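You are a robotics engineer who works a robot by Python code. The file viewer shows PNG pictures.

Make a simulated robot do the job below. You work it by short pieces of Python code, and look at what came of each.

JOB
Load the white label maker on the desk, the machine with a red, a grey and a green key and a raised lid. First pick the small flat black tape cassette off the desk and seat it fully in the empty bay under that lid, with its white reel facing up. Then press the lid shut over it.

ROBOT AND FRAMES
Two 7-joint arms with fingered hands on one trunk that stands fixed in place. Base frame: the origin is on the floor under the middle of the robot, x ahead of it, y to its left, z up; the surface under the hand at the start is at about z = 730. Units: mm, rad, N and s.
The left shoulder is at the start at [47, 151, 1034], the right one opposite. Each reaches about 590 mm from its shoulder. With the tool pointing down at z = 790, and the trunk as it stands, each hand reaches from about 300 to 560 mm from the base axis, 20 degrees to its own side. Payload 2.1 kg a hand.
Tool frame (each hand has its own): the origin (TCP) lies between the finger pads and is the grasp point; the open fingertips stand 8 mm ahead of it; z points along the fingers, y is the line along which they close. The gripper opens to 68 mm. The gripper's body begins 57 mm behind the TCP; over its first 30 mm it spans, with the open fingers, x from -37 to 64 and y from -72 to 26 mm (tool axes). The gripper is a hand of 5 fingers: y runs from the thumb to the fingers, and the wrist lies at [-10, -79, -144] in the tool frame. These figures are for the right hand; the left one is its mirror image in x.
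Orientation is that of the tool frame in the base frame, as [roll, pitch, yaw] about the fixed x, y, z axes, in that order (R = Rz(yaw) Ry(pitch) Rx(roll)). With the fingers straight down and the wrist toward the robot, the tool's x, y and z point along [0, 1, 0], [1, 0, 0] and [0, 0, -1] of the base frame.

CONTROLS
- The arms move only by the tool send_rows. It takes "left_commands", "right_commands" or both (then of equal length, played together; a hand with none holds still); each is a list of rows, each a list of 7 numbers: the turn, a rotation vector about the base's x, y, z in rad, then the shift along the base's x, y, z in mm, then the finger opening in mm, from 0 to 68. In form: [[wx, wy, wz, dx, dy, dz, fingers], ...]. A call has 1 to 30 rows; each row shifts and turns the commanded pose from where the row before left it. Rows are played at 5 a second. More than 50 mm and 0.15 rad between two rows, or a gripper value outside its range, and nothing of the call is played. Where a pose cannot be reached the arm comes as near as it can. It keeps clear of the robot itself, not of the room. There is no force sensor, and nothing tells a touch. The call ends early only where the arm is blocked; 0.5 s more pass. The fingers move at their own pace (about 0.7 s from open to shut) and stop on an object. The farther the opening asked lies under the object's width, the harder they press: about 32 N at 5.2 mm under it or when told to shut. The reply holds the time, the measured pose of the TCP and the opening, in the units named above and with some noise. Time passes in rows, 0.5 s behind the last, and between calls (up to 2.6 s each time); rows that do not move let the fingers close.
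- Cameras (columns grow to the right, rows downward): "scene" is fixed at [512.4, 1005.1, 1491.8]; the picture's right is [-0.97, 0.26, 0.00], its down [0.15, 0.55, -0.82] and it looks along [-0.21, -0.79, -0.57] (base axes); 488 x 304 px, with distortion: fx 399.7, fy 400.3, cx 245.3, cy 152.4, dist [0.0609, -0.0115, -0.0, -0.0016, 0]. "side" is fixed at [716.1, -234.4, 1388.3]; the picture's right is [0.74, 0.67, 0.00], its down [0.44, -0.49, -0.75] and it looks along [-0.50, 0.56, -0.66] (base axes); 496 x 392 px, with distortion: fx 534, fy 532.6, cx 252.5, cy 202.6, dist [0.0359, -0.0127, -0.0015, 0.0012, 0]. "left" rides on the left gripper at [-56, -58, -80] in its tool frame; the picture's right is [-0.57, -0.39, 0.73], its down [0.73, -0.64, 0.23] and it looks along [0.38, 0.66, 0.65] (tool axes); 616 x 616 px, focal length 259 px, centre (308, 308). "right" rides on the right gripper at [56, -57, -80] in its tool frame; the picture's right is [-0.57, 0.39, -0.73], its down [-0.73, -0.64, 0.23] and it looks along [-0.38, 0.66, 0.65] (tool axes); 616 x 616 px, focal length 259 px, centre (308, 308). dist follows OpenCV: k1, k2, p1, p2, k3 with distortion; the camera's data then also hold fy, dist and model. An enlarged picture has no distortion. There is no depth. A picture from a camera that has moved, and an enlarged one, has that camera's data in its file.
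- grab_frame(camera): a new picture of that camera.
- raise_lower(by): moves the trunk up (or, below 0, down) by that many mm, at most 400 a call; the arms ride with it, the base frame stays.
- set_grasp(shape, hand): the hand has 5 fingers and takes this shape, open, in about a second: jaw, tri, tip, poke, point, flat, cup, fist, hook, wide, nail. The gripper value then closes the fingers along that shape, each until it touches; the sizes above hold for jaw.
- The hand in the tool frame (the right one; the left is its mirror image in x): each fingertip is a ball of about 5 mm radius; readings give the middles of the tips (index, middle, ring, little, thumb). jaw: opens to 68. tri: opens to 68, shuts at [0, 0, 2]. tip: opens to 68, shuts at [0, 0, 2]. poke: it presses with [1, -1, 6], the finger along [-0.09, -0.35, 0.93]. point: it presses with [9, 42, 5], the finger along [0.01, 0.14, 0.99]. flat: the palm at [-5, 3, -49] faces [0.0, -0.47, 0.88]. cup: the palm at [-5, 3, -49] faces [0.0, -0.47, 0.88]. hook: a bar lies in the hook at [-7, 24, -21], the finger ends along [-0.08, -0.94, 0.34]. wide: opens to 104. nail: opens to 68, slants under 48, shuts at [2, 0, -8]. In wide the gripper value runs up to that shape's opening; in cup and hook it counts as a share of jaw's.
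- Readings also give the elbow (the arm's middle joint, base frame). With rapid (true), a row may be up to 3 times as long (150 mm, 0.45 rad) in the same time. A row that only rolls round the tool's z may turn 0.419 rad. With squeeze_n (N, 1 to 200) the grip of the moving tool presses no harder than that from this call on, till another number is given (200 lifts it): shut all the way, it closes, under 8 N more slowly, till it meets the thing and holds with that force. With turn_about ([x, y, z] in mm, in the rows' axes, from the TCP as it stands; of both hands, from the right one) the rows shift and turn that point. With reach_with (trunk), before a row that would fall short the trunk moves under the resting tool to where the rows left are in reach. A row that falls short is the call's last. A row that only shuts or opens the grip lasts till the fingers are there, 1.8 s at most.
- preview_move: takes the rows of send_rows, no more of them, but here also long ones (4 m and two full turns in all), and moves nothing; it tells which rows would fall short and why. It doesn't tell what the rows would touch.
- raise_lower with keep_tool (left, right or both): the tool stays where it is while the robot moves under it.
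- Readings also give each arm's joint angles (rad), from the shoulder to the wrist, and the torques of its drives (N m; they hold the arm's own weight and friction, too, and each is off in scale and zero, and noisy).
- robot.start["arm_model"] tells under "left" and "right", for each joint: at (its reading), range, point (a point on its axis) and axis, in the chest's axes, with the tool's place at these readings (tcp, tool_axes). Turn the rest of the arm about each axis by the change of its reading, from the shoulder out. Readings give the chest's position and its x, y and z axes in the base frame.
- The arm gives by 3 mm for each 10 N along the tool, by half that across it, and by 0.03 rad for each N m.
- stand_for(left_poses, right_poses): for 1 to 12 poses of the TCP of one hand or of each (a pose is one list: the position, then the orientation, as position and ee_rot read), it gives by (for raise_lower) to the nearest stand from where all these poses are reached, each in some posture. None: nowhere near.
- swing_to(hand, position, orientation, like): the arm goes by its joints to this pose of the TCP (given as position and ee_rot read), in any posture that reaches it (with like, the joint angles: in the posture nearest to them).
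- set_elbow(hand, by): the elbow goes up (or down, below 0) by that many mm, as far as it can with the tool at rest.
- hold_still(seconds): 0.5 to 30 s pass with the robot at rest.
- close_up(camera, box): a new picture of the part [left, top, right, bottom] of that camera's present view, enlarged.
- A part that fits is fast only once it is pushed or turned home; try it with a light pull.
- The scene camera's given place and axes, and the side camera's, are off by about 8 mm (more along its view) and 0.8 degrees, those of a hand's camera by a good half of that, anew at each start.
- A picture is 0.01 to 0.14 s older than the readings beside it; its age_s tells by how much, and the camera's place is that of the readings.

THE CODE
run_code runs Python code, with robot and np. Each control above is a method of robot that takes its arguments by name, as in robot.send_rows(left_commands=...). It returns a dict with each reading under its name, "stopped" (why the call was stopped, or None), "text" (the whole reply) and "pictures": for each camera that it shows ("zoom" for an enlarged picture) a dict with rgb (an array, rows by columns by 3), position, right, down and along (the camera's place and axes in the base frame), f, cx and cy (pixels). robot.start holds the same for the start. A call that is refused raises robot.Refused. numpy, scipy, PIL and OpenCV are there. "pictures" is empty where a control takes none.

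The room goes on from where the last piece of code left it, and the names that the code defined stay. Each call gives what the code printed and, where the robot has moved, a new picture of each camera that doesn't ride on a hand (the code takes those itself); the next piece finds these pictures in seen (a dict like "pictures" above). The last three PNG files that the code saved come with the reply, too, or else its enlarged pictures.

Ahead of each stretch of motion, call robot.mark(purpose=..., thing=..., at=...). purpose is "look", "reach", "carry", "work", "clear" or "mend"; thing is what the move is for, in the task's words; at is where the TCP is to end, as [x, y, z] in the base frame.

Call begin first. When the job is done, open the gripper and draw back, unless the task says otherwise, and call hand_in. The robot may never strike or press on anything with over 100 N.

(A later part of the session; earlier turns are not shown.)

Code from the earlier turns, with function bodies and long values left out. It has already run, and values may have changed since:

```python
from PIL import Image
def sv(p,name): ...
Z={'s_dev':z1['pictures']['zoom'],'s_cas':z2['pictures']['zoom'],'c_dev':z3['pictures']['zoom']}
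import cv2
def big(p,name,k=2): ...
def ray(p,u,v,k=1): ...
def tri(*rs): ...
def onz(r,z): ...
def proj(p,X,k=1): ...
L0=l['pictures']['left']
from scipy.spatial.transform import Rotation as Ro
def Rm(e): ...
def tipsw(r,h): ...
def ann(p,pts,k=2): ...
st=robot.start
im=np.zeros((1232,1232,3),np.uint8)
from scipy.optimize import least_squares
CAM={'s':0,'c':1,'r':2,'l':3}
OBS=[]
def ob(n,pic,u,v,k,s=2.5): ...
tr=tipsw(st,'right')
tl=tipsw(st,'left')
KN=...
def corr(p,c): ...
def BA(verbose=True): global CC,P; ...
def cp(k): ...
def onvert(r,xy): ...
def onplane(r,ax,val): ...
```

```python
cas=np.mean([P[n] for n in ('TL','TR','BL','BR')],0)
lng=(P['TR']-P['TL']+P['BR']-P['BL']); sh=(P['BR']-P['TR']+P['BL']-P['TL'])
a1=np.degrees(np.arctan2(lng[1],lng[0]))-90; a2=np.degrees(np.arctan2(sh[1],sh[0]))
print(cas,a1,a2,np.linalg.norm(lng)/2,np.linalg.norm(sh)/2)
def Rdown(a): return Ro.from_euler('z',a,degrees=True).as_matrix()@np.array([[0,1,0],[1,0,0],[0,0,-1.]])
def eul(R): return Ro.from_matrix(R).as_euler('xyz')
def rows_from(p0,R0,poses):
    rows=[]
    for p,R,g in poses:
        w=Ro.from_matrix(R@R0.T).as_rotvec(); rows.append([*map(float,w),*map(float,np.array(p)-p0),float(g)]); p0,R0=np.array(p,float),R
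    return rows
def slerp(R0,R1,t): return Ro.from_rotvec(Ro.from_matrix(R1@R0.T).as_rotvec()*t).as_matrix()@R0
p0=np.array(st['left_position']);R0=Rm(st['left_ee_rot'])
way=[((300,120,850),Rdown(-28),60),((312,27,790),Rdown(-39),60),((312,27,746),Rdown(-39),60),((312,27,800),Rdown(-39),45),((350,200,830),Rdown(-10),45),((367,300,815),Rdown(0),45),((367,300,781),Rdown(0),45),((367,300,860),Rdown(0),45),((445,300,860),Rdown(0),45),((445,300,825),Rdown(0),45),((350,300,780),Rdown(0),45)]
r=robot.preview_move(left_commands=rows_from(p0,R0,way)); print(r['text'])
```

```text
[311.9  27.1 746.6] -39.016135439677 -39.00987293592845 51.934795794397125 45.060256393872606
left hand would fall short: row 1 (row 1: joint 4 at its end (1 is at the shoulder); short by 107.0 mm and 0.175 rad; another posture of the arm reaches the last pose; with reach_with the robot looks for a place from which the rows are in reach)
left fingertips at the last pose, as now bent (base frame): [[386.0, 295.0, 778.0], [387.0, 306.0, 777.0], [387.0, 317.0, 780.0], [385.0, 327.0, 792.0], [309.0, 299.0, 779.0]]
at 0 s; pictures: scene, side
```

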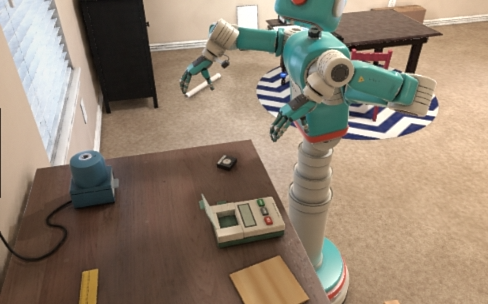

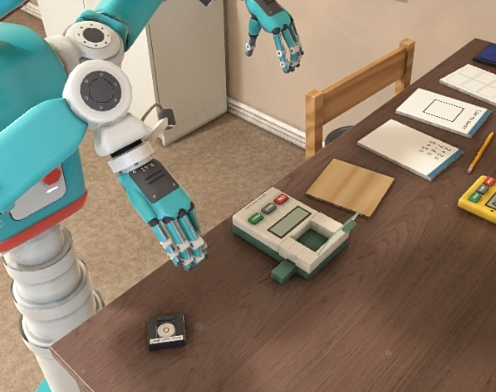

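```python
from scipy.interpolate import CubicSpline, PchipInterpolator
def path(p0,R0,g0,way,step=35,rstep=0.12,ease=True):
    pts=np.array([p0]+[w[0] for w in way],float); Rs=[R0]+[w[1] for w in way]; gs=[g0]+[w[2] for w in way]
    rv=np.array([Ro.from_matrix(R@R0.T).as_rotvec() for R in Rs])
    seg=np.maximum(np.linalg.norm(np.diff(pts,axis=0),axis=1)/step,np.linalg.norm(np.diff(rv,axis=0),axis=1)/rstep)
    s=np.r_[0,np.cumsum(np.maximum(seg,1e-3))]
    f=PchipInterpolator(s,np.c_[pts,rv,gs]) if len(s)>2 else (lambda t: np.c_[pts,rv,gs][0]+(np.c_[pts,rv,gs][1]-np.c_[pts,rv,gs][0])*t/s[-1])
    if ease:
        n=int(np.ceil(s[-1]))+1; w=np.ones(n); 
        if n>2: w[0]=w[-1]=0.5
    else: n=int(np.ceil(s[-1])); w=np.ones(n)
    ts=np.cumsum(w)/w.sum()*s[-1]
    out=[]
    for t in ts:
        v=f(t); out.append((v[:3],Ro.from_rotvec(v[3:6]).as_matrix()@R0,float(np.clip(v[6],0,68))))
    return out
w1=[((330,290,940),Rdown(-8),65),((345,160,850),Rdown(-25),62),((312,27,790),Rdown(-39),60)]
pp=path(p0,R0,67.5,w1)
rest=[((312,27,746),Rdown(-39),60),((312,27,800),Rdown(-39),45),((350,200,830),Rdown(-10),45),((367,300,815),Rdown(0),45),((367,300,781),Rdown(0),45),((367,300,860),Rdown(0),45),((445,300,860),Rdown(0),45),((445,300,825),Rdown(0),45),((350,300,780),Rdown(0),45)]
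print(len(pp))
r=robot.preview_move(left_commands=rows_from(p0,R0,pp+rest)); print(r['text'])
print(robot.stand_for(left_poses=[[*map(float,p),*map(float,eul(R))] for p,R,g in rest])['text'])
```

```text
14
every row is in reach
left fingertips at the last pose, as now bent (base frame): [[386.0, 295.0, 778.0], [387.0, 306.0, 777.0], [387.0, 317.0, 780.0], [385.0, 327.0, 792.0], [309.0, 299.0, 779.0]]
by: -100.0
at 0 s; pictures: scene, side
```

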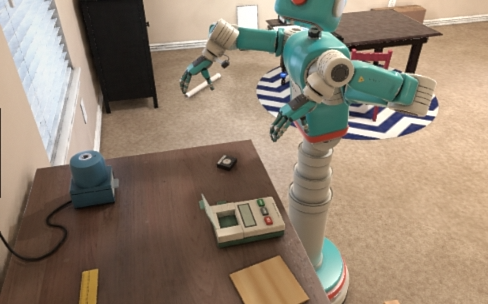

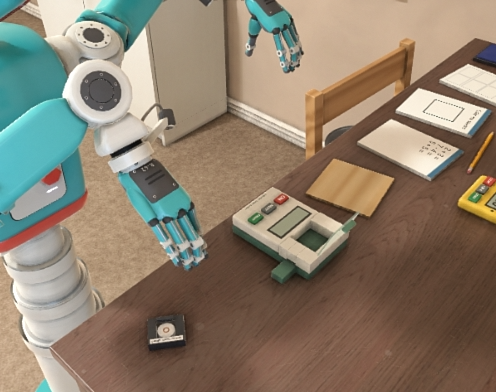

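```python
robot.mark(purpose='reach',thing='tape cassette',at=[312,27,745])
r=robot.set_grasp(shape='tri',hand='left'); print(r['left_fingertips'],r['left_opening'])
cmd={'p':np.array(st['left_position']),'R':Rm(st['left_ee_rot']),'g':67.5}
def go(poses,**kw):
    global last
    rows=rows_from(cmd['p'],cmd['R'],poses)
    r=robot.send_rows(left_commands=rows,**kw); last=r
    cmd['p'],cmd['R'],cmd['g']=np.array(poses[-1][0],float),poses[-1][1],poses[-1][2]
    err=Ro.from_matrix(Rm(r['left_ee_rot'])@cmd['R'].T).as_rotvec()
    print('stopped',r['stopped'],'t',r['clock'],'pos',r['left_position'],'cmd',cmd['p'],'rot err deg',np.degrees(err),'open',r['left_opening'])
    print(' tips',r['left_fingertips']);print(' q',r['left_joint angles'],'tau',r['left_joint torques'],'elbow',r['left_elbow'])
    return r
def mv(way,step=35,rstep=.12,ease=True,**kw): return go(path(cmd['p'],cmd['R'],cmd['g'],way,step,rstep,ease),**kw)
r=mv([((330,290,940),Rdown(-8),65),((345,160,850),Rdown(-25),62),((312,27,775),Rdown(-39),59)])
print(r['text'])
L1=robot.grab_frame(camera='left')['pictures']['left']; sv(L1,'a.png')
```

```text
[[-5.0, 38.6, 2.1], [5.9, 39.0, 2.5], [17.1, -5.1, -31.6], [24.1, -6.1, -36.1], [-0.4, -39.6, 0.7]] 64.2
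stopped None t 4.8 pos [310.0, 24.7, 775.1] cmd [312.  27. 775.] rot err deg [-0.1  0.2  0.1] open 57.3
 tips [[-6.2, 34.6, 1.7], [5.7, 34.1, 2.4], [16.1, -4.9, -36.3], [23.9, -5.2, -40.8], [-0.4, -34.9, 1.5]]
 q [0.805, 0.672, -1.14, 2.159, 0.545, -1.225, 0.62] tau [3.94, 0.3, 2.11, 0.82, 0.02, 0.06, 0.05] elbow [173.4, 269.8, 898.7]
clock: 4.8
left_position: [310.0, 24.7, 775.1]
left_ee_rot: [-3.14, 0.003, 0.892]
left_opening: 57.3
left_shape: tri
left_fingertips: [[-6.2, 34.6, 1.7], [5.7, 34.1, 2.4], [16.1, -4.9, -36.3], [23.9, -5.2, -40.8], [-0.4, -34.9, 1.5]]
left_joint angles: [0.805, 0.672, -1.14, 2.159, 0.545, -1.225, 0.62]
left_joint torques: [3.94, 0.3, 2.11, 0.82, 0.02, 0.06, 0.05]
left_elbow: [173.4, 269.8, 898.7]
right_position: [384.1, 9.1, 989.9]
right_ee_rot: [-3.137, 0.002, 1.571]
right_opening: 67.5
right_shape: jaw
right_fingertips: [[3.2, 37.9, 2.4], [-6.5, 39.4, 2.9], [-17.4, 38.7, -0.1], [-28.4, 37.4, -12.3], [0.0, -38.8, 0.7]]
right_joint angles: [1.798, 0.274, -1.234, 1.726, -2.072, 1.799, -1.838]
right_joint torques: [5.22, 0.3, 2.3, 0.28, -0.26, -0.05, 0.01]
right_elbow: [263.2, -186.9, 1064.3]
left joints allow a turn about the tool's z of: [3.665, -1.396]
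trunk travel left (down, up): [-275.0, 629.0]
chest position: [32.2, 1.5, 1034.4]
chest axes: [[0.9921, -0.0001, -0.1258], [0.0, 1.0, -0.0007], [0.1258, 0.0007, 0.9921]]
at 5 s; pictures: scene, side, a.png
```

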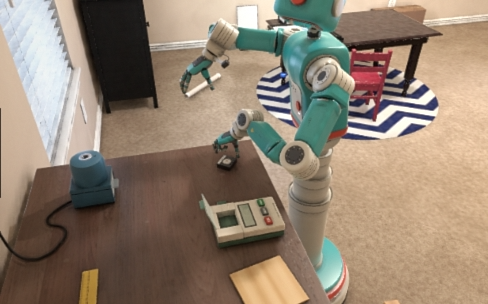

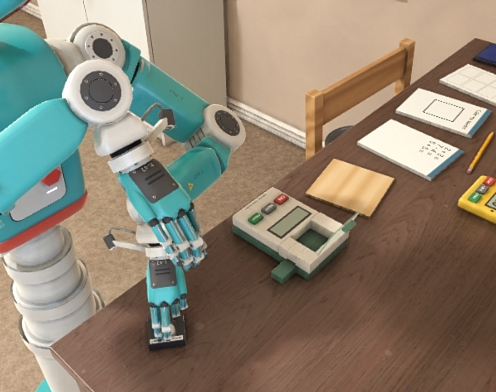

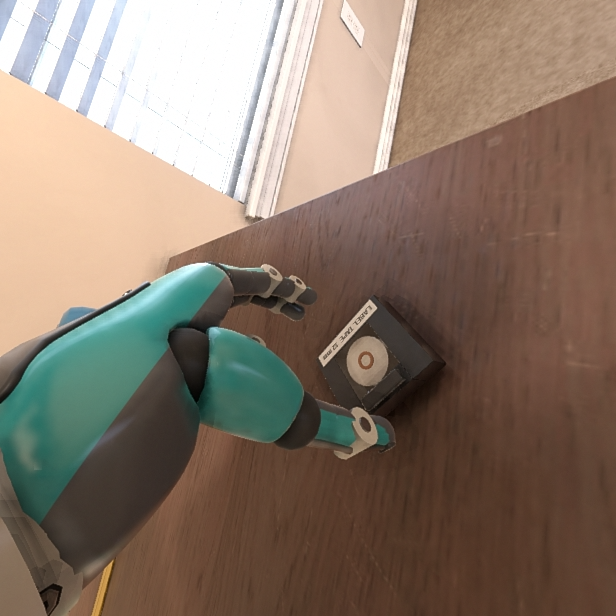

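```python
rr=robot.close_up(camera='left',box=[280,265,460,445]); Z['l_cas']=rr['pictures']['zoom']
print({k:v for k,v in rr.items() if k not in('pictures',)})
Z['s_h1']=robot.close_up(camera='side',box=[130,295,210,358])['pictures']['zoom']
Z['c_h1']=robot.close_up(camera='scene',box=[194,132,260,174])['pictures']['zoom']
r1=last
T1=tipsw(r1,'left')
pts=[T1[0],T1[1],T1[4]]+[P[n] for n in ('TL','TR','BR','BL','lab1','lab2','lab3','lab4','reel')]
Image.fromarray(ann(cp('l_cas'),pts,1.5)).save('a.png')
Image.fromarray(ann(cp('s_h1'),pts,2)).save('b.png')
Image.fromarray(ann(cp('c_h1'),pts,2)).save('c.png')
for k,kk in (('l_cas',1.5),('s_h1',2),('c_h1',2)): print(k,[tuple(proj(cp(k),X,kk).round().astype(int).tolist()) for X in pts])
print(Z['l_cas']['position'],L1['position'])
```

```text
{'stopped': None, 'text': '3.42 times; it has an f, cx and cy of its own', '3.42 times; it has an f, cx and cy of its own': ''}
l_cas [(140, 150), (81, 242), (498, 853), (790, 519), (372, 879), (174, 502), (474, 168), (219, 540), (192, 492), (456, 194), (494, 239), (435, 510)]
s_h1 [(350, 544), (459, 529), (383, 45), (223, 294), (658, 237), (681, 549), (227, 613), (650, 494), (655, 545), (253, 599), (251, 547), (449, 429)]
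c_h1 [(356, 256), (332, 288), (640, 350), (633, 384), (525, 517), (333, 460), (446, 332), (374, 461), (344, 453), (443, 337), (472, 345), (485, 428)]
[231.3  19.  854.2] [231.3  19.  854.2]
at 5 s; pictures: a.png, b.png, c.png
```

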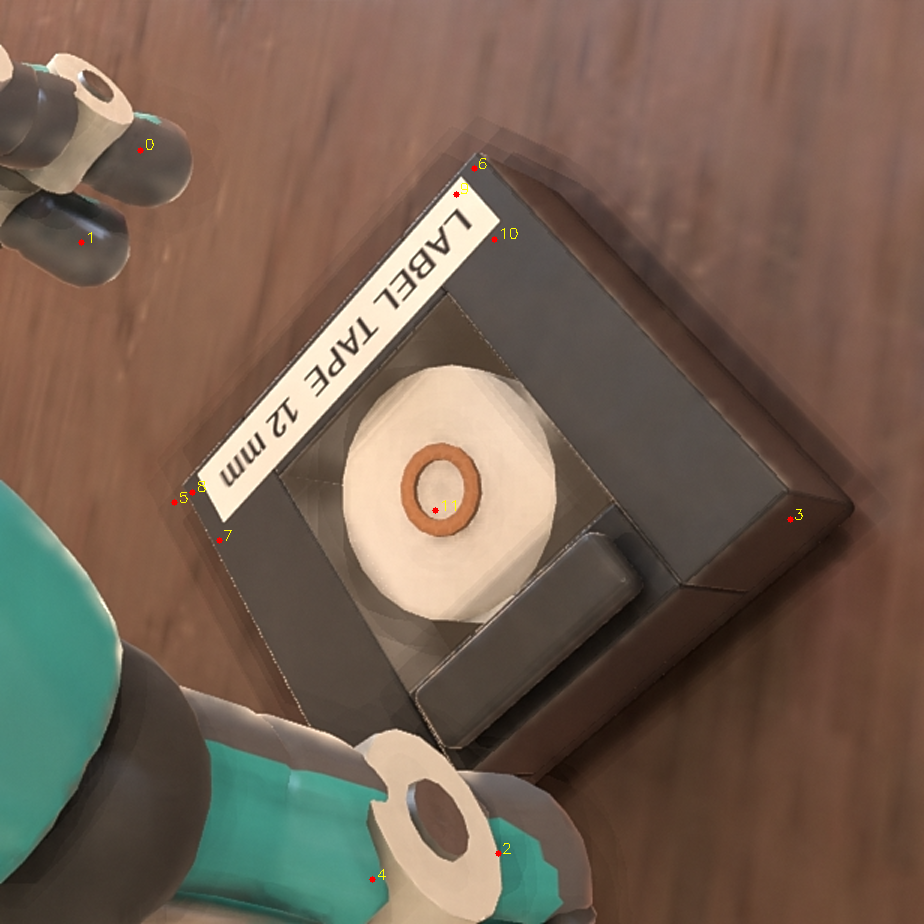

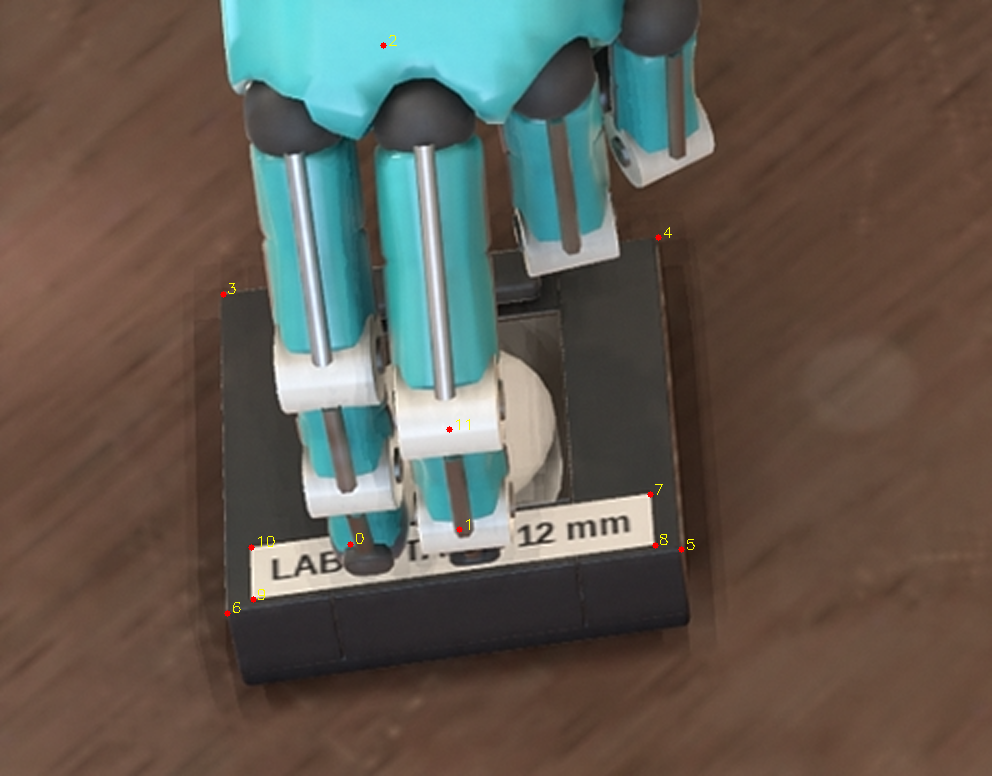

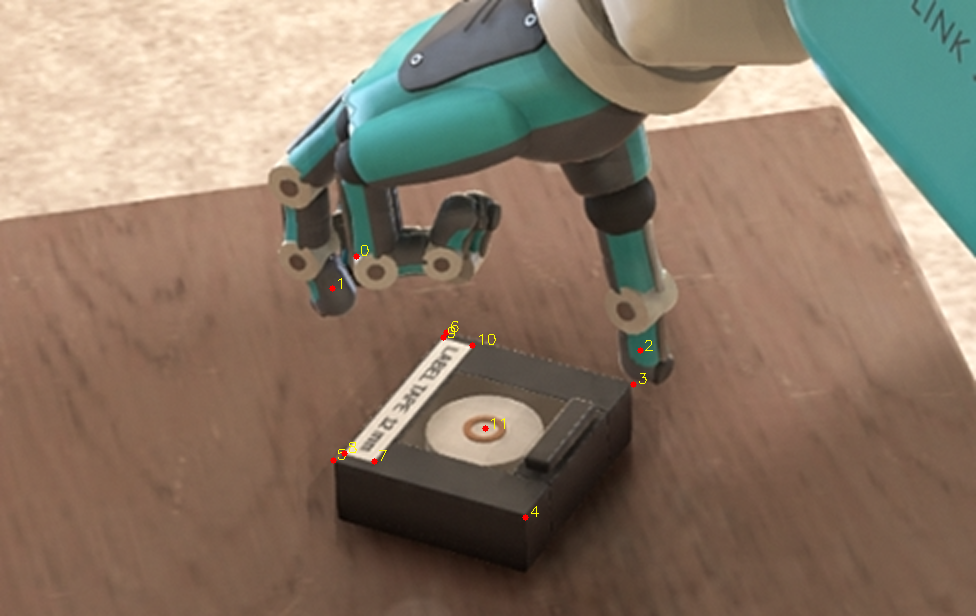

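```python
def tool_from_cam(p):
    # nominal mounting from the first picture
    R0=Rm(st['left_ee_rot']);Rc0=np.array([L0['right'],L0['down'],L0['along']]).T
    Rct=R0.T@Rc0; t=R0.T@(L0['position']-np.array(st['left_position']))
    R=np.array([p['right'],p['down'],p['along']]).T@Rct.T
    return p['position']-R@t,R
pt,Rt=tool_from_cam(Z['l_cas']);print(pt,np.degrees(eul(Rt)))
for n,u,v in [('lab1',222,522),('lab2',197,475),('lab3',461,177),('lab4',500,220),('reel',441,489),('BL',480,153),('BR',181,486),('TL',790,491)]: ob(n,'l_cas',u,v,1.5,3)
T1=pt+np.array(r1['left_fingertips'])@Rt.T
KN+=[('c_h1',T1[1],332,294,2,5),('c_h1',T1[4],643,360,2,5),('s_h1',T1[0],366,533,2,8),('l_cas',T1[0],148,161,1.5,8),('l_cas',T1[1],85,243,1.5,8)]
BA()
cas=np.mean([P[n] for n in ('TL','TR','BL','BR')],0);print(cas)
for k,kk in (('l_cas',1.5),('s_h1',2),('c_h1',2)): print(k,[tuple(proj(cp(k),X,kk).round().astype(int).tolist()) for X in T1[[0,1,4]]])
```

```text
[310.1  25.  775.2] [-179.9    0.3   51.1]
cost 23.81774584397013 264
[[ 2.1 -4.4 -3.6 -0.  -0.3  0.1]
 [ 2.7 10.6 -2.5 -0.3 -0.1 -0.7]
 [-0.8  1.6  9.4 -0.1 -0.   0.2]
 [-5.2  1.4 -0.9 -0.   0.4  0. ]]
BL [312.9  -9.1 746.3]
BR [345.6  31.3 746.7]
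TL [278.   19.  746.9]
TR [310.5  59.7 746.4]
bay_h_m [393.8 271.5 772.5]
bay_h_p [393.  326.6 770.4]
bay_k_m [341.7 271.3 772.6]
bay_k_p [341.8 328.8 772.5]
blk_m [403.3 245.  772.9]
blk_p [341.4 352.7 772. ]
d1 [334.7 340.9 773.4]
d2 [334.7 257.6 773.3]
d3 [303.  341.  773.4]
d4 [303.2 257.7 773.4]
dc [877.3 -98.7 727.2]
hole [698.4  80.  866.2]
lab1 [337.5  33.9 747.1]
lab2 [343.   29.6 747. ]
lab3 [314.1  -6.3 747. ]
lab4 [308.6  -1.9 747.2]
led [676.   79.9 865.8]
lid_m [425.  264.2 836.3]
lid_p [424.7 334.9 836.6]
lidh_m [403.4 264.5 777.7]
lidh_p [402.8 334.5 778.8]
reel [311.8  25.1 744.7]
s1i [357.7 270.6 772.6]
s1o [357.8 245.  772.5]
s2i [375.8 270.6 772.5]
s2o [375.9 244.9 772.2]
[311.8  25.2 746.5]
l_cas [(142, 153), (83, 245), (499, 853)]
s_h1 [(365, 533), (473, 518), (398, 36)]
c_h1 [(357, 261), (333, 294), (641, 356)]
at 5 s; pictures: none, as the robot has not moved
```

```python
off=np.array([-1.9,-2.1,0.15])
tgt=np.array([312.0,25.0,745.3])-off
r=mv([(tgt+[0,0,10],Rdown(-39),58),(tgt,Rdown(-39),57)],step=14)
rr=robot.close_up(camera='left',box=[260,260,460,460]); Z['l_g0']=rr['pictures']['zoom']
Z['s_g0']=robot.close_up(camera='side',box=[130,295,210,358])['pictures']['zoom']
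Z['c_g0']=robot.close_up(camera='scene',box=[194,136,260,178])['pictures']['zoom']
big(Z['l_g0'],'a.png',1.5);big(Z['s_g0'],'b.png',2);big(Z['c_g0'],'c.png',2)
```

```text
stopped None t 6.2 pos [311.6, 27.2, 744.3] cmd [313.9  27.1 745.1] rot err deg [-0.1  0.2  0.1] open 55.6
 tips [[-6.4, 32.6, 1.5], [5.7, 34.1, 2.4], [16.1, -4.9, -36.3], [23.9, -5.2, -40.8], [0.4, -34.4, 2.5]]
 q [0.74, 0.661, -1.169, 2.063, 0.475, -1.114, 0.595] tau [3.28, 0.32, 1.78, 1.15, -0.08, 0.12, 0.06] elbow [164.7, 267.3, 886.7]
at 6 s; pictures: scene, side, a.png, b.png, c.png
```

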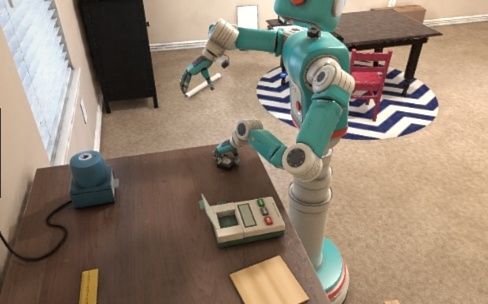

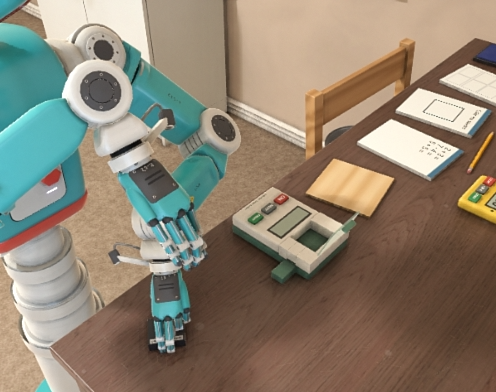

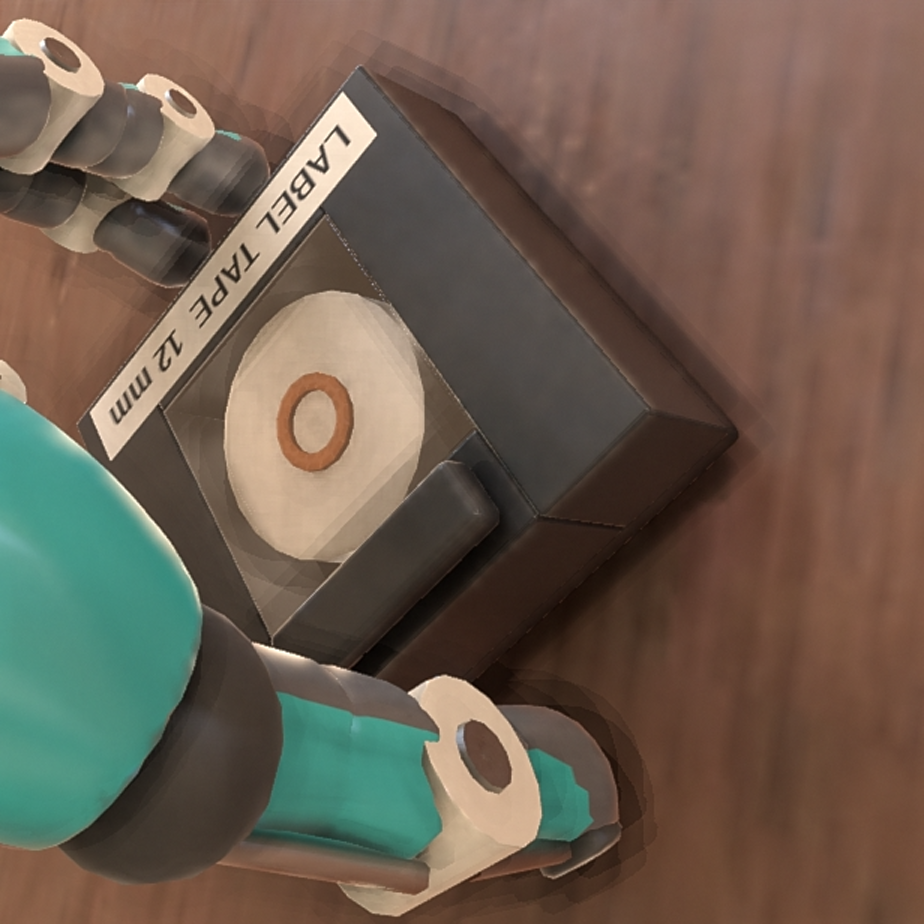

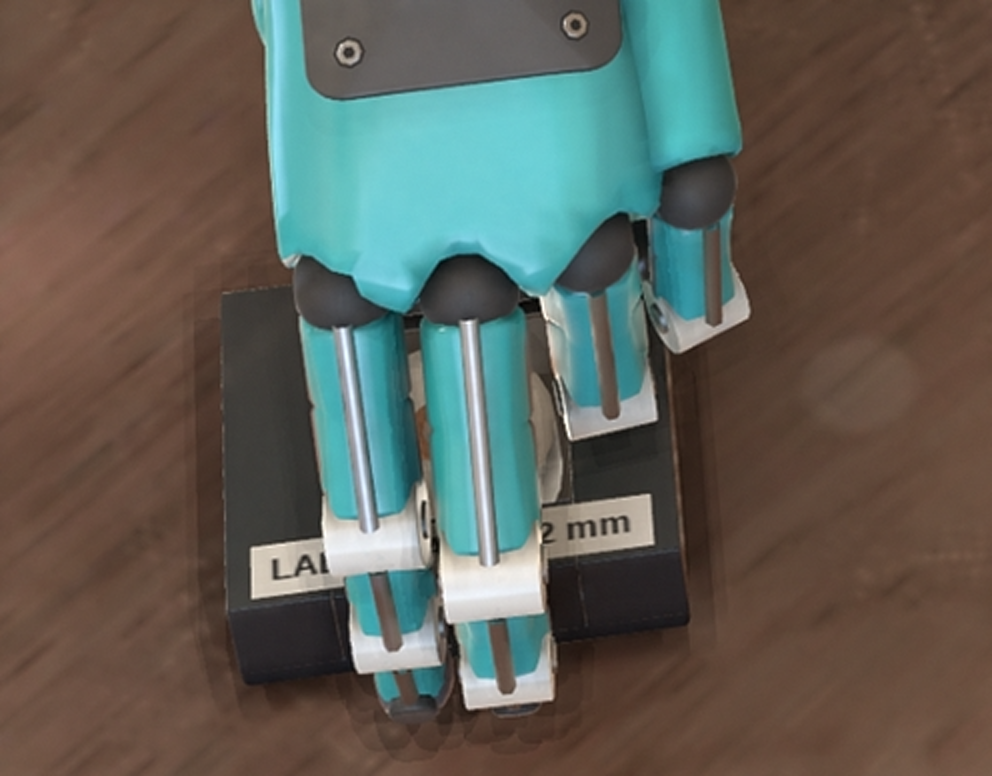

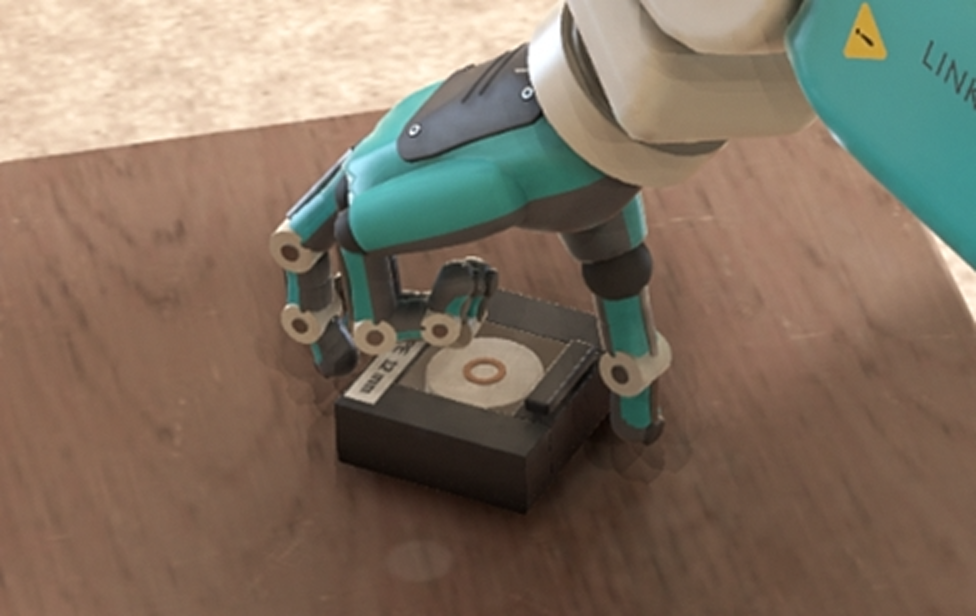

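```python
# cassette model in its own frame (x: toward label side, y: along long side toward BR, z up from top face)
ex=np.array([np.cos(np.radians(-39)),np.sin(np.radians(-39)),0]);ey=np.array([-ex[1],ex[0],0]);Rcas=np.c_[ex,ey,[0,0,1]]
M={n:(P[n]-cas)@Rcas for n in ('TL','TR','BL','BR','lab1','lab2','lab3','lab4','reel')}
print(M)
def pnp(obs,p0,R0):
    def res(x):
        R=Ro.from_rotvec(x[3:]).as_matrix()@R0; out=[]
        for pic,n,u,v,k in obs: out+=list(proj(cp(pic),p0+x[:3]+R@M[n],k)-[u,v])
        return np.array(out)
    s=least_squares(res,np.zeros(6),x_scale=[1,1,1,.02,.02,.02]); print('rms',np.sqrt(np.mean(s.fun**2)))
    return p0+s.x[:3],Ro.from_rotvec(s.x[3:]).as_matrix()@R0
o=[('l_g0',n,u,v,1.5) for n,u,v in [('lab1',110,461),('lab2',89,413),('lab3',344,92),('lab4',377,133),('reel',315,421),('BL',360,66),('BR',78,425),('TL',649,409)]]
pc,Rc=pnp(o,cas,Rcas); pt,Rt=tool_from_cam(Z['l_g0'])
print(pc,np.degrees(eul(Rc)),'tool',pt,'cas in tool',(pc-pt)@Rt)
```

```text
{'TL': array([-22.3, -26.1,   0.3]), 'TR': array([-22.7,  26. ,  -0.2]), 'BL': array([ 22.5, -26. ,  -0.3]), 'BR': array([22.5, 26. ,  0.1]), 'lab1': array([14.5, 22.9,  0.6]), 'lab2': array([21.5, 23. ,  0.5]), 'lab3': array([ 21.6, -23. ,   0.5]), 'lab4': array([ 14.6, -23.1,   0.6]), 'reel': array([ 0.1, -0.1, -1.8])}
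rms 1.0069832963871834
[313.1  26.  747. ] [ -0.    0.3 -38.8] tool [312.4  27.  745.5] cas in tool [-0.3  1.2 -1.5]
at 6 s; pictures: none, as the robot has not moved
```

```python
r=go([(cmd['p'],cmd['R'],30)],squeeze_n=12)
Z['l_g1']=robot.close_up(camera='left',box=[260,260,460,460])['pictures']['zoom']
Z['c_g1']=robot.close_up(camera='scene',box=[194,136,260,178])['pictures']['zoom']
big(Z['l_g1'],'a.png',1.5);big(Z['c_g1'],'c.png',2)
```

```text
stopped None t 7.5 pos [311.6, 27.1, 744.3] cmd [313.9  27.1 745.1] rot err deg [-0.1  0.2  0.1] open 37.5
 tips [[-6.1, 24.3, 3.2], [5.6, 23.9, 1.6], [16.9, -5.0, -40.0], [24.1, -5.3, -43.8], [-0.4, -26.4, 1.8]]
 q [0.74, 0.661, -1.169, 2.063, 0.475, -1.115, 0.595] tau [3.52, 0.73, 1.89, 1.28, -0.08, 0.15, 0.04] elbow [164.7, 267.3, 886.7]
at 8 s; pictures: scene, side, a.png, c.png
```

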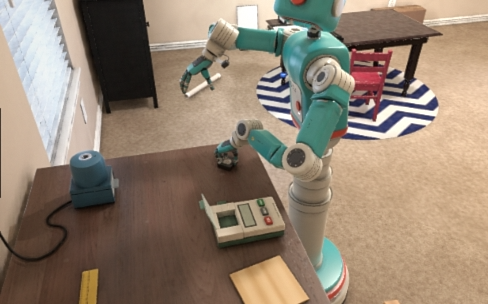

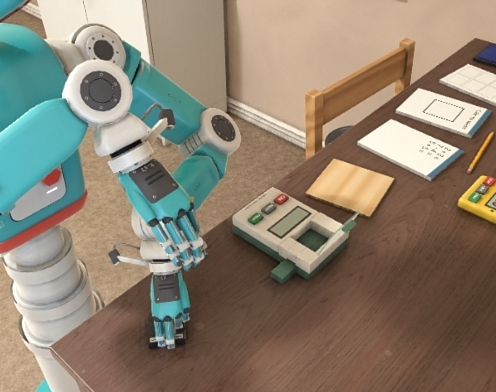

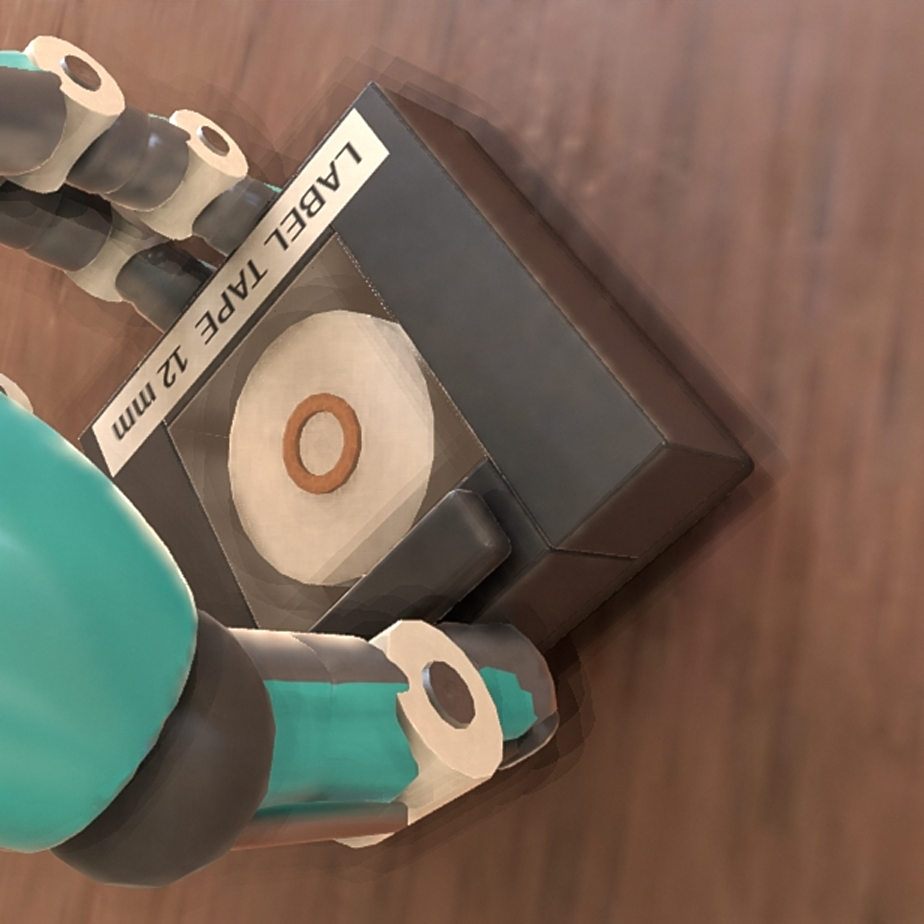

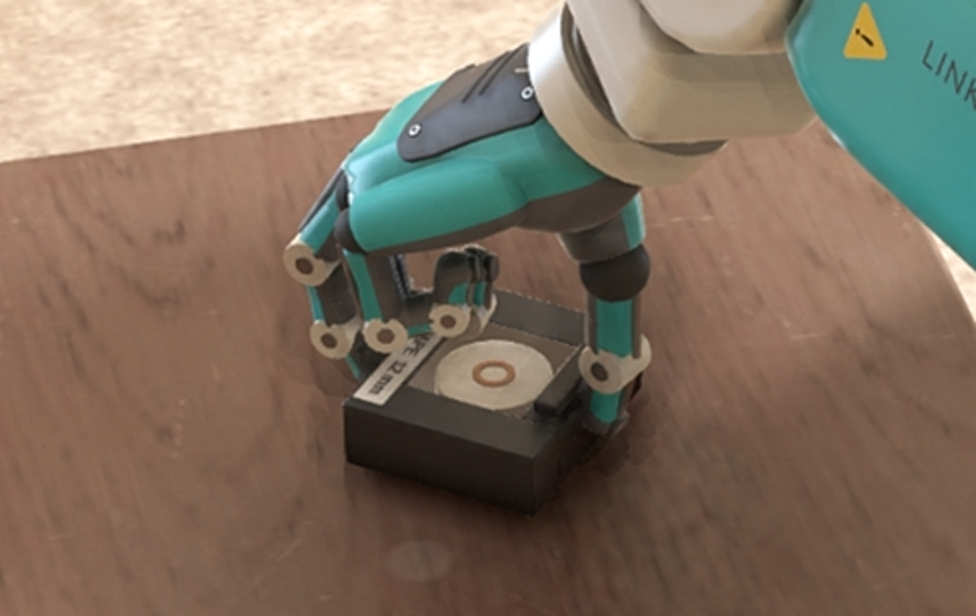

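```python
robot.mark(purpose='carry',thing='tape cassette',at=[367,300,780])
p=cmd['p'].copy()
r=go([(p+[0,0,5],Rdown(-39),30),(p+[0,0,15],Rdown(-39),30),(p+[1,3,30],Rdown(-39),30)])
Z['l_g2']=robot.close_up(camera='left',box=[260,260,460,460])['pictures']['zoom']
Z['c_g2']=robot.close_up(camera='scene',box=[194,130,260,172])['pictures']['zoom']
big(Z['l_g2'],'a.png',1.5);big(Z['c_g2'],'c.png',2)
```

```text
stopped None t 8.6 pos [313.9, 30.1, 775.2] cmd [314.9  30.1 775.1] rot err deg [-0.1  0.2  0.1] open 36.3
 tips [[-6.1, 24.3, 3.2], [5.6, 23.9, 1.6], [17.1, -5.7, -41.2], [24.3, -3.9, -46.0], [-0.4, -26.4, 1.8]]
 q [0.801, 0.686, -1.126, 2.154, 0.562, -1.213, 0.602] tau [4.01, 0.32, 2.09, 0.87, -0.01, 0.12, 0.0] elbow [171.6, 269.4, 898.1]
at 9 s; pictures: scene, side, a.png, c.png
```

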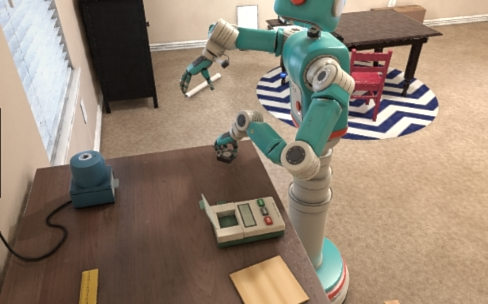

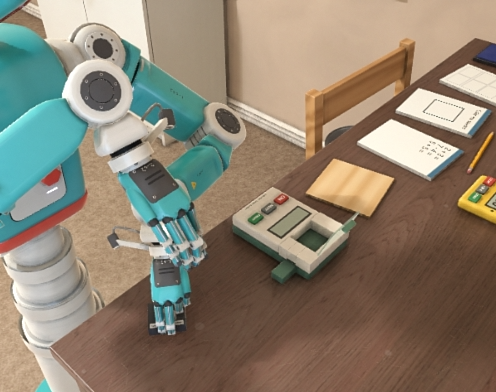

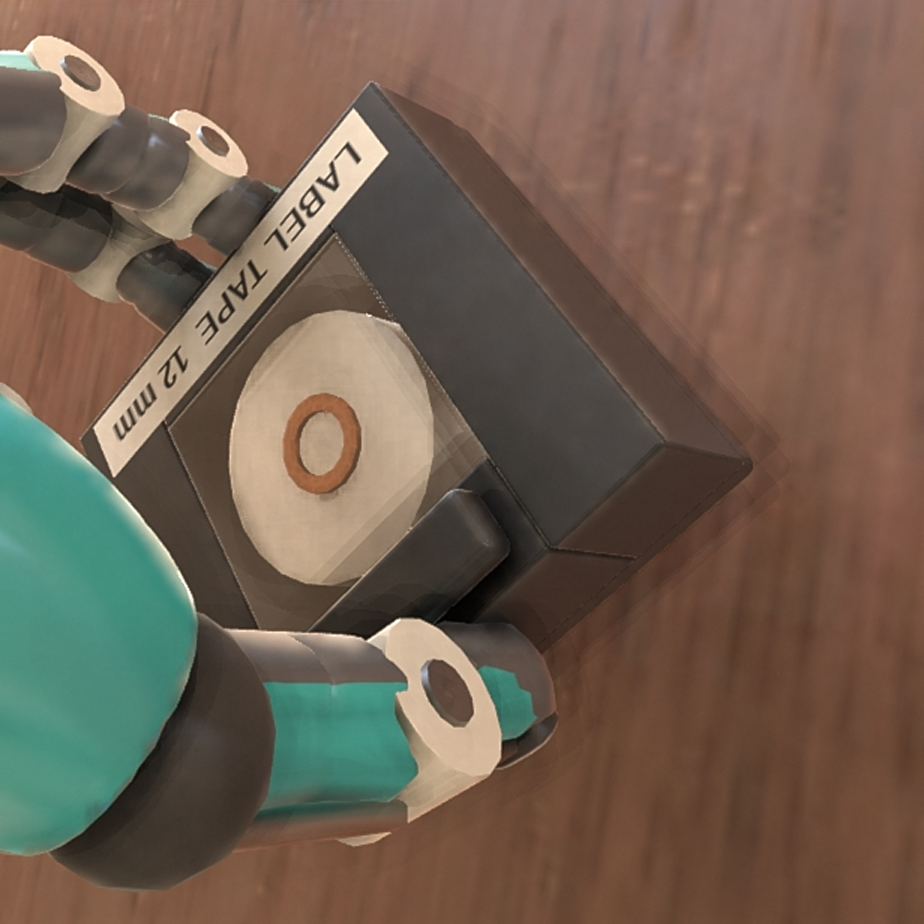

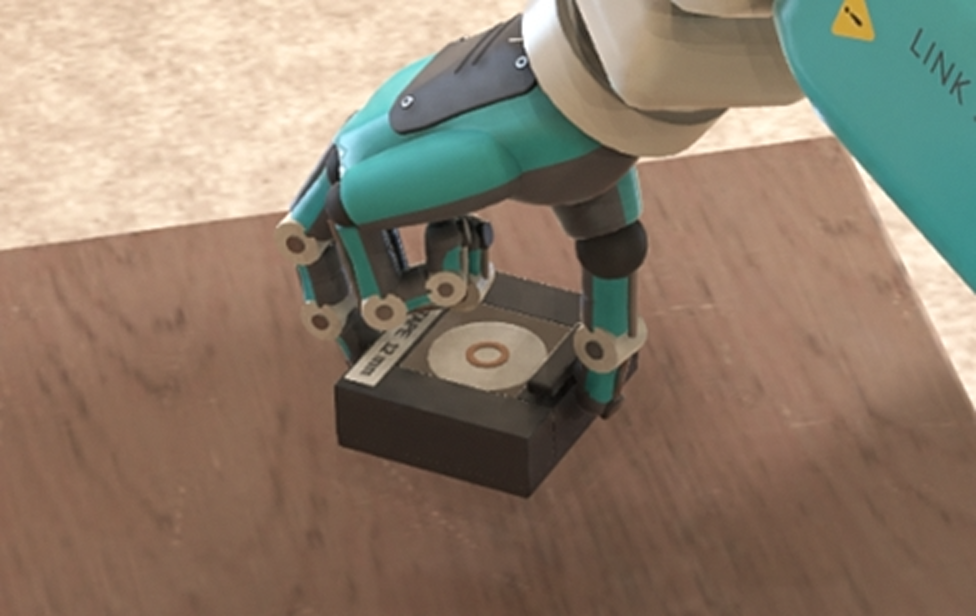

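```python
o=[('l_g2',n,u,v,1.5) for n,u,v in [('lab1',114,478),('lab2',93,429),('lab3',355,109),('lab4',388,152),('reel',321,443),('BL',372,83),('BR',82,440),('TL',665,442)]]
pt,Rt=tool_from_cam(Z['l_g2'])
pc,Rc=pnp(o,pt+[0,0,1.5],Rcas)
c_in=(pc-pt)@Rt; R_in=Rt.T@Rc
print(pc,np.degrees(eul(Rc)),'tool',pt,np.degrees(eul(Rt)),'cas in tool',c_in, np.degrees(eul(Rdown(0)@R_in)))
way=[((330,110,808),Rdown(-27),30),((355,230,815),Rdown(-7),30),((363,288,808),Rdown(0),30),((365,300,798),Rdown(0),30)]
pp=path(cmd['p'],cmd['R'],30,way,step=32)
print(robot.preview_move(left_commands=rows_from(cmd['p'],cmd['R'],pp))['text'])
r=go(pp)
Z['l_b0']=robot.close_up(camera='left',box=[240,220,520,500])['pictures']['zoom']
Z['c_b0']=robot.close_up(camera='scene',box=[192,180,272,240])['pictures']['zoom']
Z['s_b0']=robot.close_up(camera='side',box=[275,190,365,270])['pictures']['zoom']
big(Z['l_b0'],'a.png',1.5);big(Z['s_b0'],'b.png',2);big(Z['c_b0'],'c.png',2)
```

```text
rms 0.9614714830417593
[312.4  31.  777.2] [  0.1   0.7 -39.5] tool [313.3  30.2 775.5] [-179.9    0.3   51.1] cas in tool [ 0.1 -1.2 -1.7] [ 0.4  0.6 -0.6]
every row is in reach
left fingertips at the last pose, as now bent (base frame): [[387.0, 294.0, 795.0], [387.0, 306.0, 796.0], [358.0, 317.0, 839.0], [359.0, 324.0, 844.0], [337.0, 300.0, 795.0]]
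stopped None t 11.7 pos [363.5, 299.7, 796.6] cmd [365. 300. 798.] rot err deg [-0.  0.  0.] open 37.4
 tips [[-6.1, 24.3, 3.2], [5.1, 23.9, 3.1], [15.2, -3.9, -43.1], [24.0, -3.0, -46.9], [-0.4, -26.4, 1.8]]
 q [0.672, 1.395, -0.845, 1.843, 0.983, -0.766, 0.6] tau [2.59, 3.68, 2.71, 0.3, -0.07, 0.1, 0.07] elbow [92.4, 361.8, 994.0]
at 12 s; pictures: scene, side, a.png, b.png, c.png
```

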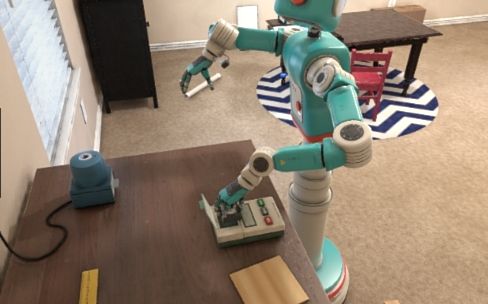

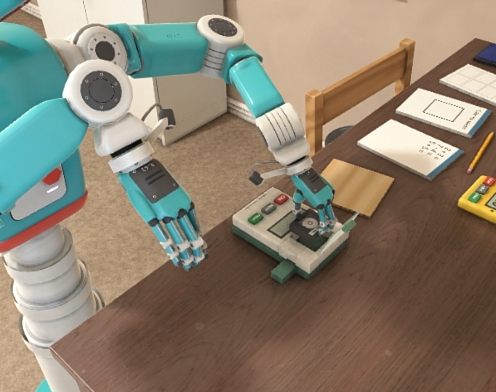

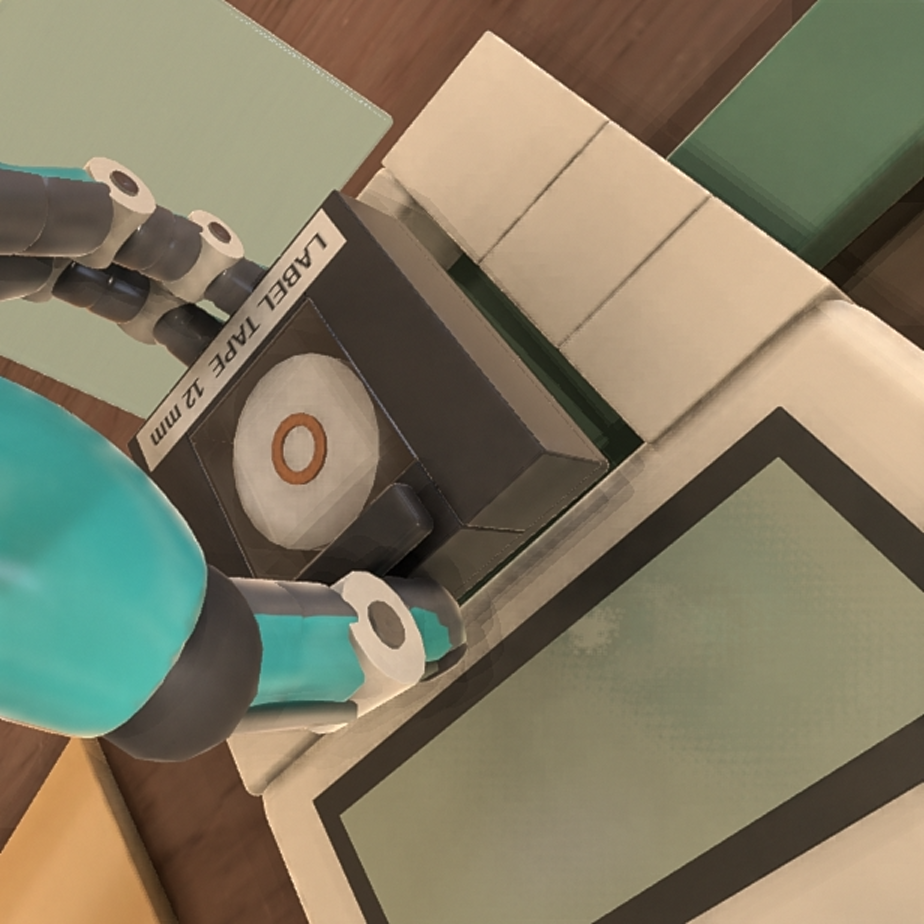

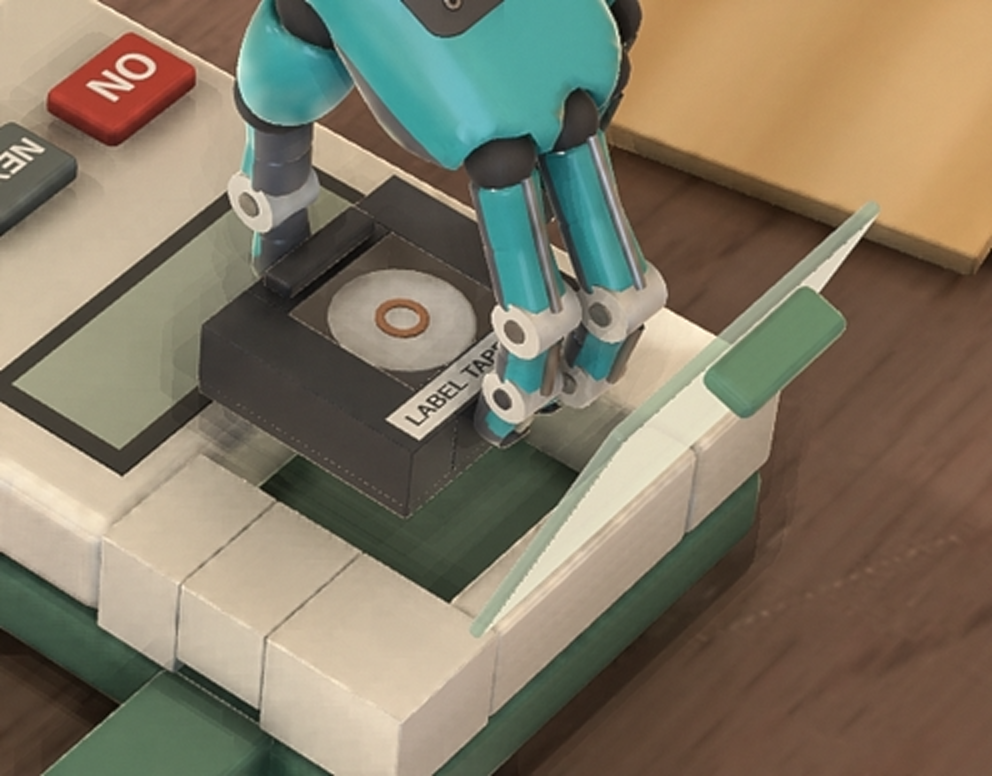

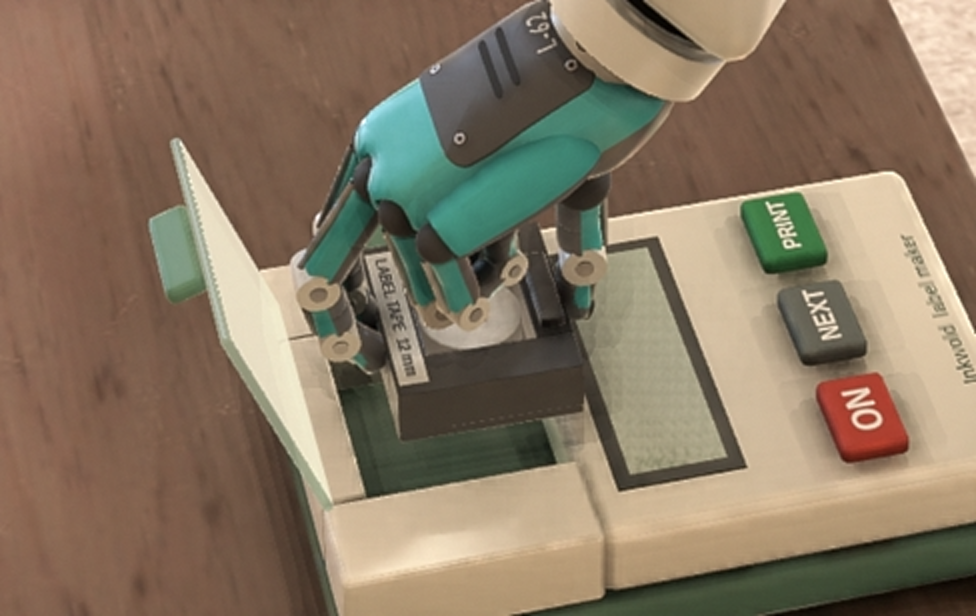

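```python
pt,Rt=tool_from_cam(Z['l_b0']);print('tool',pt,np.degrees(eul(Rt)))
for n,u,v in [('d2',779,406),('d1',313,801),('s1i',560,348),('s2i',480,262),('s1o',709,195),('s2o',608,120),('blk_m',488,33),('bay_k_m',646,443),('blk_p',258,793),('lidh_m',392,122),
  ('h_lab3',323,207),('h_lab4',346,239),('h_lab1',151,473),('h_lab2',141,445),('h_reel',299,449),('h_BL',336,191),('h_TL',544,452)]: ob(n,'l_b0',u,v,1.5,3 if n[:3] not in('blk','bay','lid') else 7)
for n,u,v in [('h_reel',402,318),('h_lab3',419,441),('h_lab4',386,420),('h_TL',203,324),('h_BL',413,452),('h_TR',395,178),('pip_m',601,314),('dip_m',567,383)]: ob(n,'s_b0',u,v,2,2.5)
for n,u,v in [('h_lab1',429,382),('h_lab2',401,387),('h_lab3',366,254),('h_lab4',391,250),('h_TR',581,365)]: ob(n,'c_b0',u,v,2,2.5)
OBS[:]=[o for o in OBS if o[0] not in('pip_m','dip_m')]
BA()
print('mid PIP', onplane(ray(cp('c_b0'),318,294,2),1,pt[1]+5.5+6.5), onplane(ray(cp('s_b0'),601,314,2),1,pt[1]+5.5-6.5))
print('mid DIP', onplane(ray(cp('c_b0'),341,347,2),1,pt[1]+5.5+5.5), onplane(ray(cp('s_b0'),567,383,2),1,pt[1]+5.5-5.5))
print('idx PIP/DIP', onplane(ray(cp('s_b0'),514,331,2),1,pt[1]-6-6.5),onplane(ray(cp('s_b0'),501,401,2),1,pt[1]-6-5.5))
names=['lab1','lab2','lab3','lab4','reel','BL','TL','TR']
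A=np.array([M[n] for n in names]);B=np.array([P['h_'+n] for n in names])
Rk,_=Ro.align_vectors(B-B.mean(0),A-A.mean(0)); c=B.mean(0)-Rk.apply(A.mean(0)); print('cassette',c,Rk.as_euler('xyz',degrees=True))
```

```text
tool [363.  297.7 797.5] [-180.    0.   90.]
cost 29.880494661493163 320
[[ 1.3 -4.9 -2.3 -0.1 -0.2  0.2]
 [ 3.   9.  -1.6 -0.4 -0.1 -0.5]
 [-1.   1.5  9.  -0.2  0.2  0.3]
 [-5.6  2.  -0.5  0.2  0.5 -0. ]]
BL [313.2  -9.  746.3]
BR [346.   31.3 746.7]
TL [278.5  19.1 746.8]
TR [311.   59.6 746.4]
bay_h_m [394.5 270.7 772.6]
bay_h_p [393.8 325.8 770.6]
bay_k_m [342.4 270.5 772.5]
bay_k_p [342.6 328.1 772.4]
blk_m [403.9 244.3 773. ]
blk_p [342.2 351.9 771.7]
d1 [335.5 340.3 773.3]
d2 [335.6 257.  773.2]
d3 [303.8 340.5 773.2]
d4 [303.9 257.2 773.2]
dc [ 877.2 -100.5  729.3]
h_BL [383.2 271.6 799.2]
h_TL [338.9 272.4 799.6]
h_TR [340.3 323.4 799.1]
h_lab1 [376.6 320.4 799.4]
h_lab2 [382.6 320.4 798.9]
h_lab3 [382.6 274.1 799.8]
h_lab4 [375.9 274.3 799.9]
h_reel [361.5 297.6 797.5]
hole [698.1  79.1 867.7]
lab1 [337.9  33.8 747.1]
lab2 [343.4  29.5 747. ]
lab3 [314.4  -6.2 747.1]
lab4 [308.9  -1.8 747.2]
led [675.7  78.9 867.3]
lid_m [425.5 263.5 836.5]
lid_p [425.3 334.1 836.7]
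lidh_m [403.9 263.7 777.7]
lidh_p [403.6 333.8 779. ]
reel [312.1  25.2 744.7]
s1i [358.5 269.9 772.7]
s1o [358.7 244.2 772.8]
s2i [376.6 269.8 772.7]
s2o [376.8 244.1 772.5]
mid PIP [400.  309.7 823. ] [400.2 296.7 823.2]
mid DIP [395.1 308.7 804. ] [394.9 297.7 803.6]
idx PIP/DIP [391.5 285.2 822.1] [389.9 286.2 804.7]
cassette [361.5 297.7 799.2] [-0.6  0.4 -1. ]
at 12 s; pictures: none, as the robot has not moved
```

```python
Rb=Ro.from_euler('y',-1.5,degrees=True).as_matrix()@Rdown(0.8)
r=go([(np.array([368.5,300.7,794.5]),slerp(cmd['R'],Rb,.6),30),(np.array([370.0,301.0,790.3]),Rb,30)])
Z['l_b1']=robot.close_up(camera='left',box=[240,220,520,500])['pictures']['zoom']
Z['c_b1']=robot.close_up(camera='scene',box=[192,180,272,240])['pictures']['zoom']
Z['s_b1']=robot.close_up(camera='side',box=[275,190,365,270])['pictures']['zoom']
big(Z['l_b1'],'a.png',1.5);big(Z['s_b1'],'b.png',2);big(Z['c_b1'],'c.png',2)
pt,Rt=tool_from_cam(Z['l_b1']);print('tool',pt,np.degrees(eul(Rt)))
```

```text
stopped None t 12.5 pos [367.2, 298.5, 789.3] cmd [370.  301.  790.3] rot err deg [0.1 0.4 0.1] open 37.8
 tips [[-6.1, 24.3, 3.2], [5.1, 23.9, 3.1], [15.2, -3.9, -43.1], [24.0, -3.0, -46.9], [-0.4, -26.4, 1.8]]
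 q [0.654, 1.37, -0.85, 1.817, 0.929, -0.735, 0.634] tau [2.65, 4.57, 2.54, -0.12, 0.02, 0.22, 0.01] elbow [96.0, 360.4, 986.5]
tool [367.  299.5 791. ] [178.8  -0.   90.8]
at 12 s; pictures: scene, side, a.png, b.png, c.png
```

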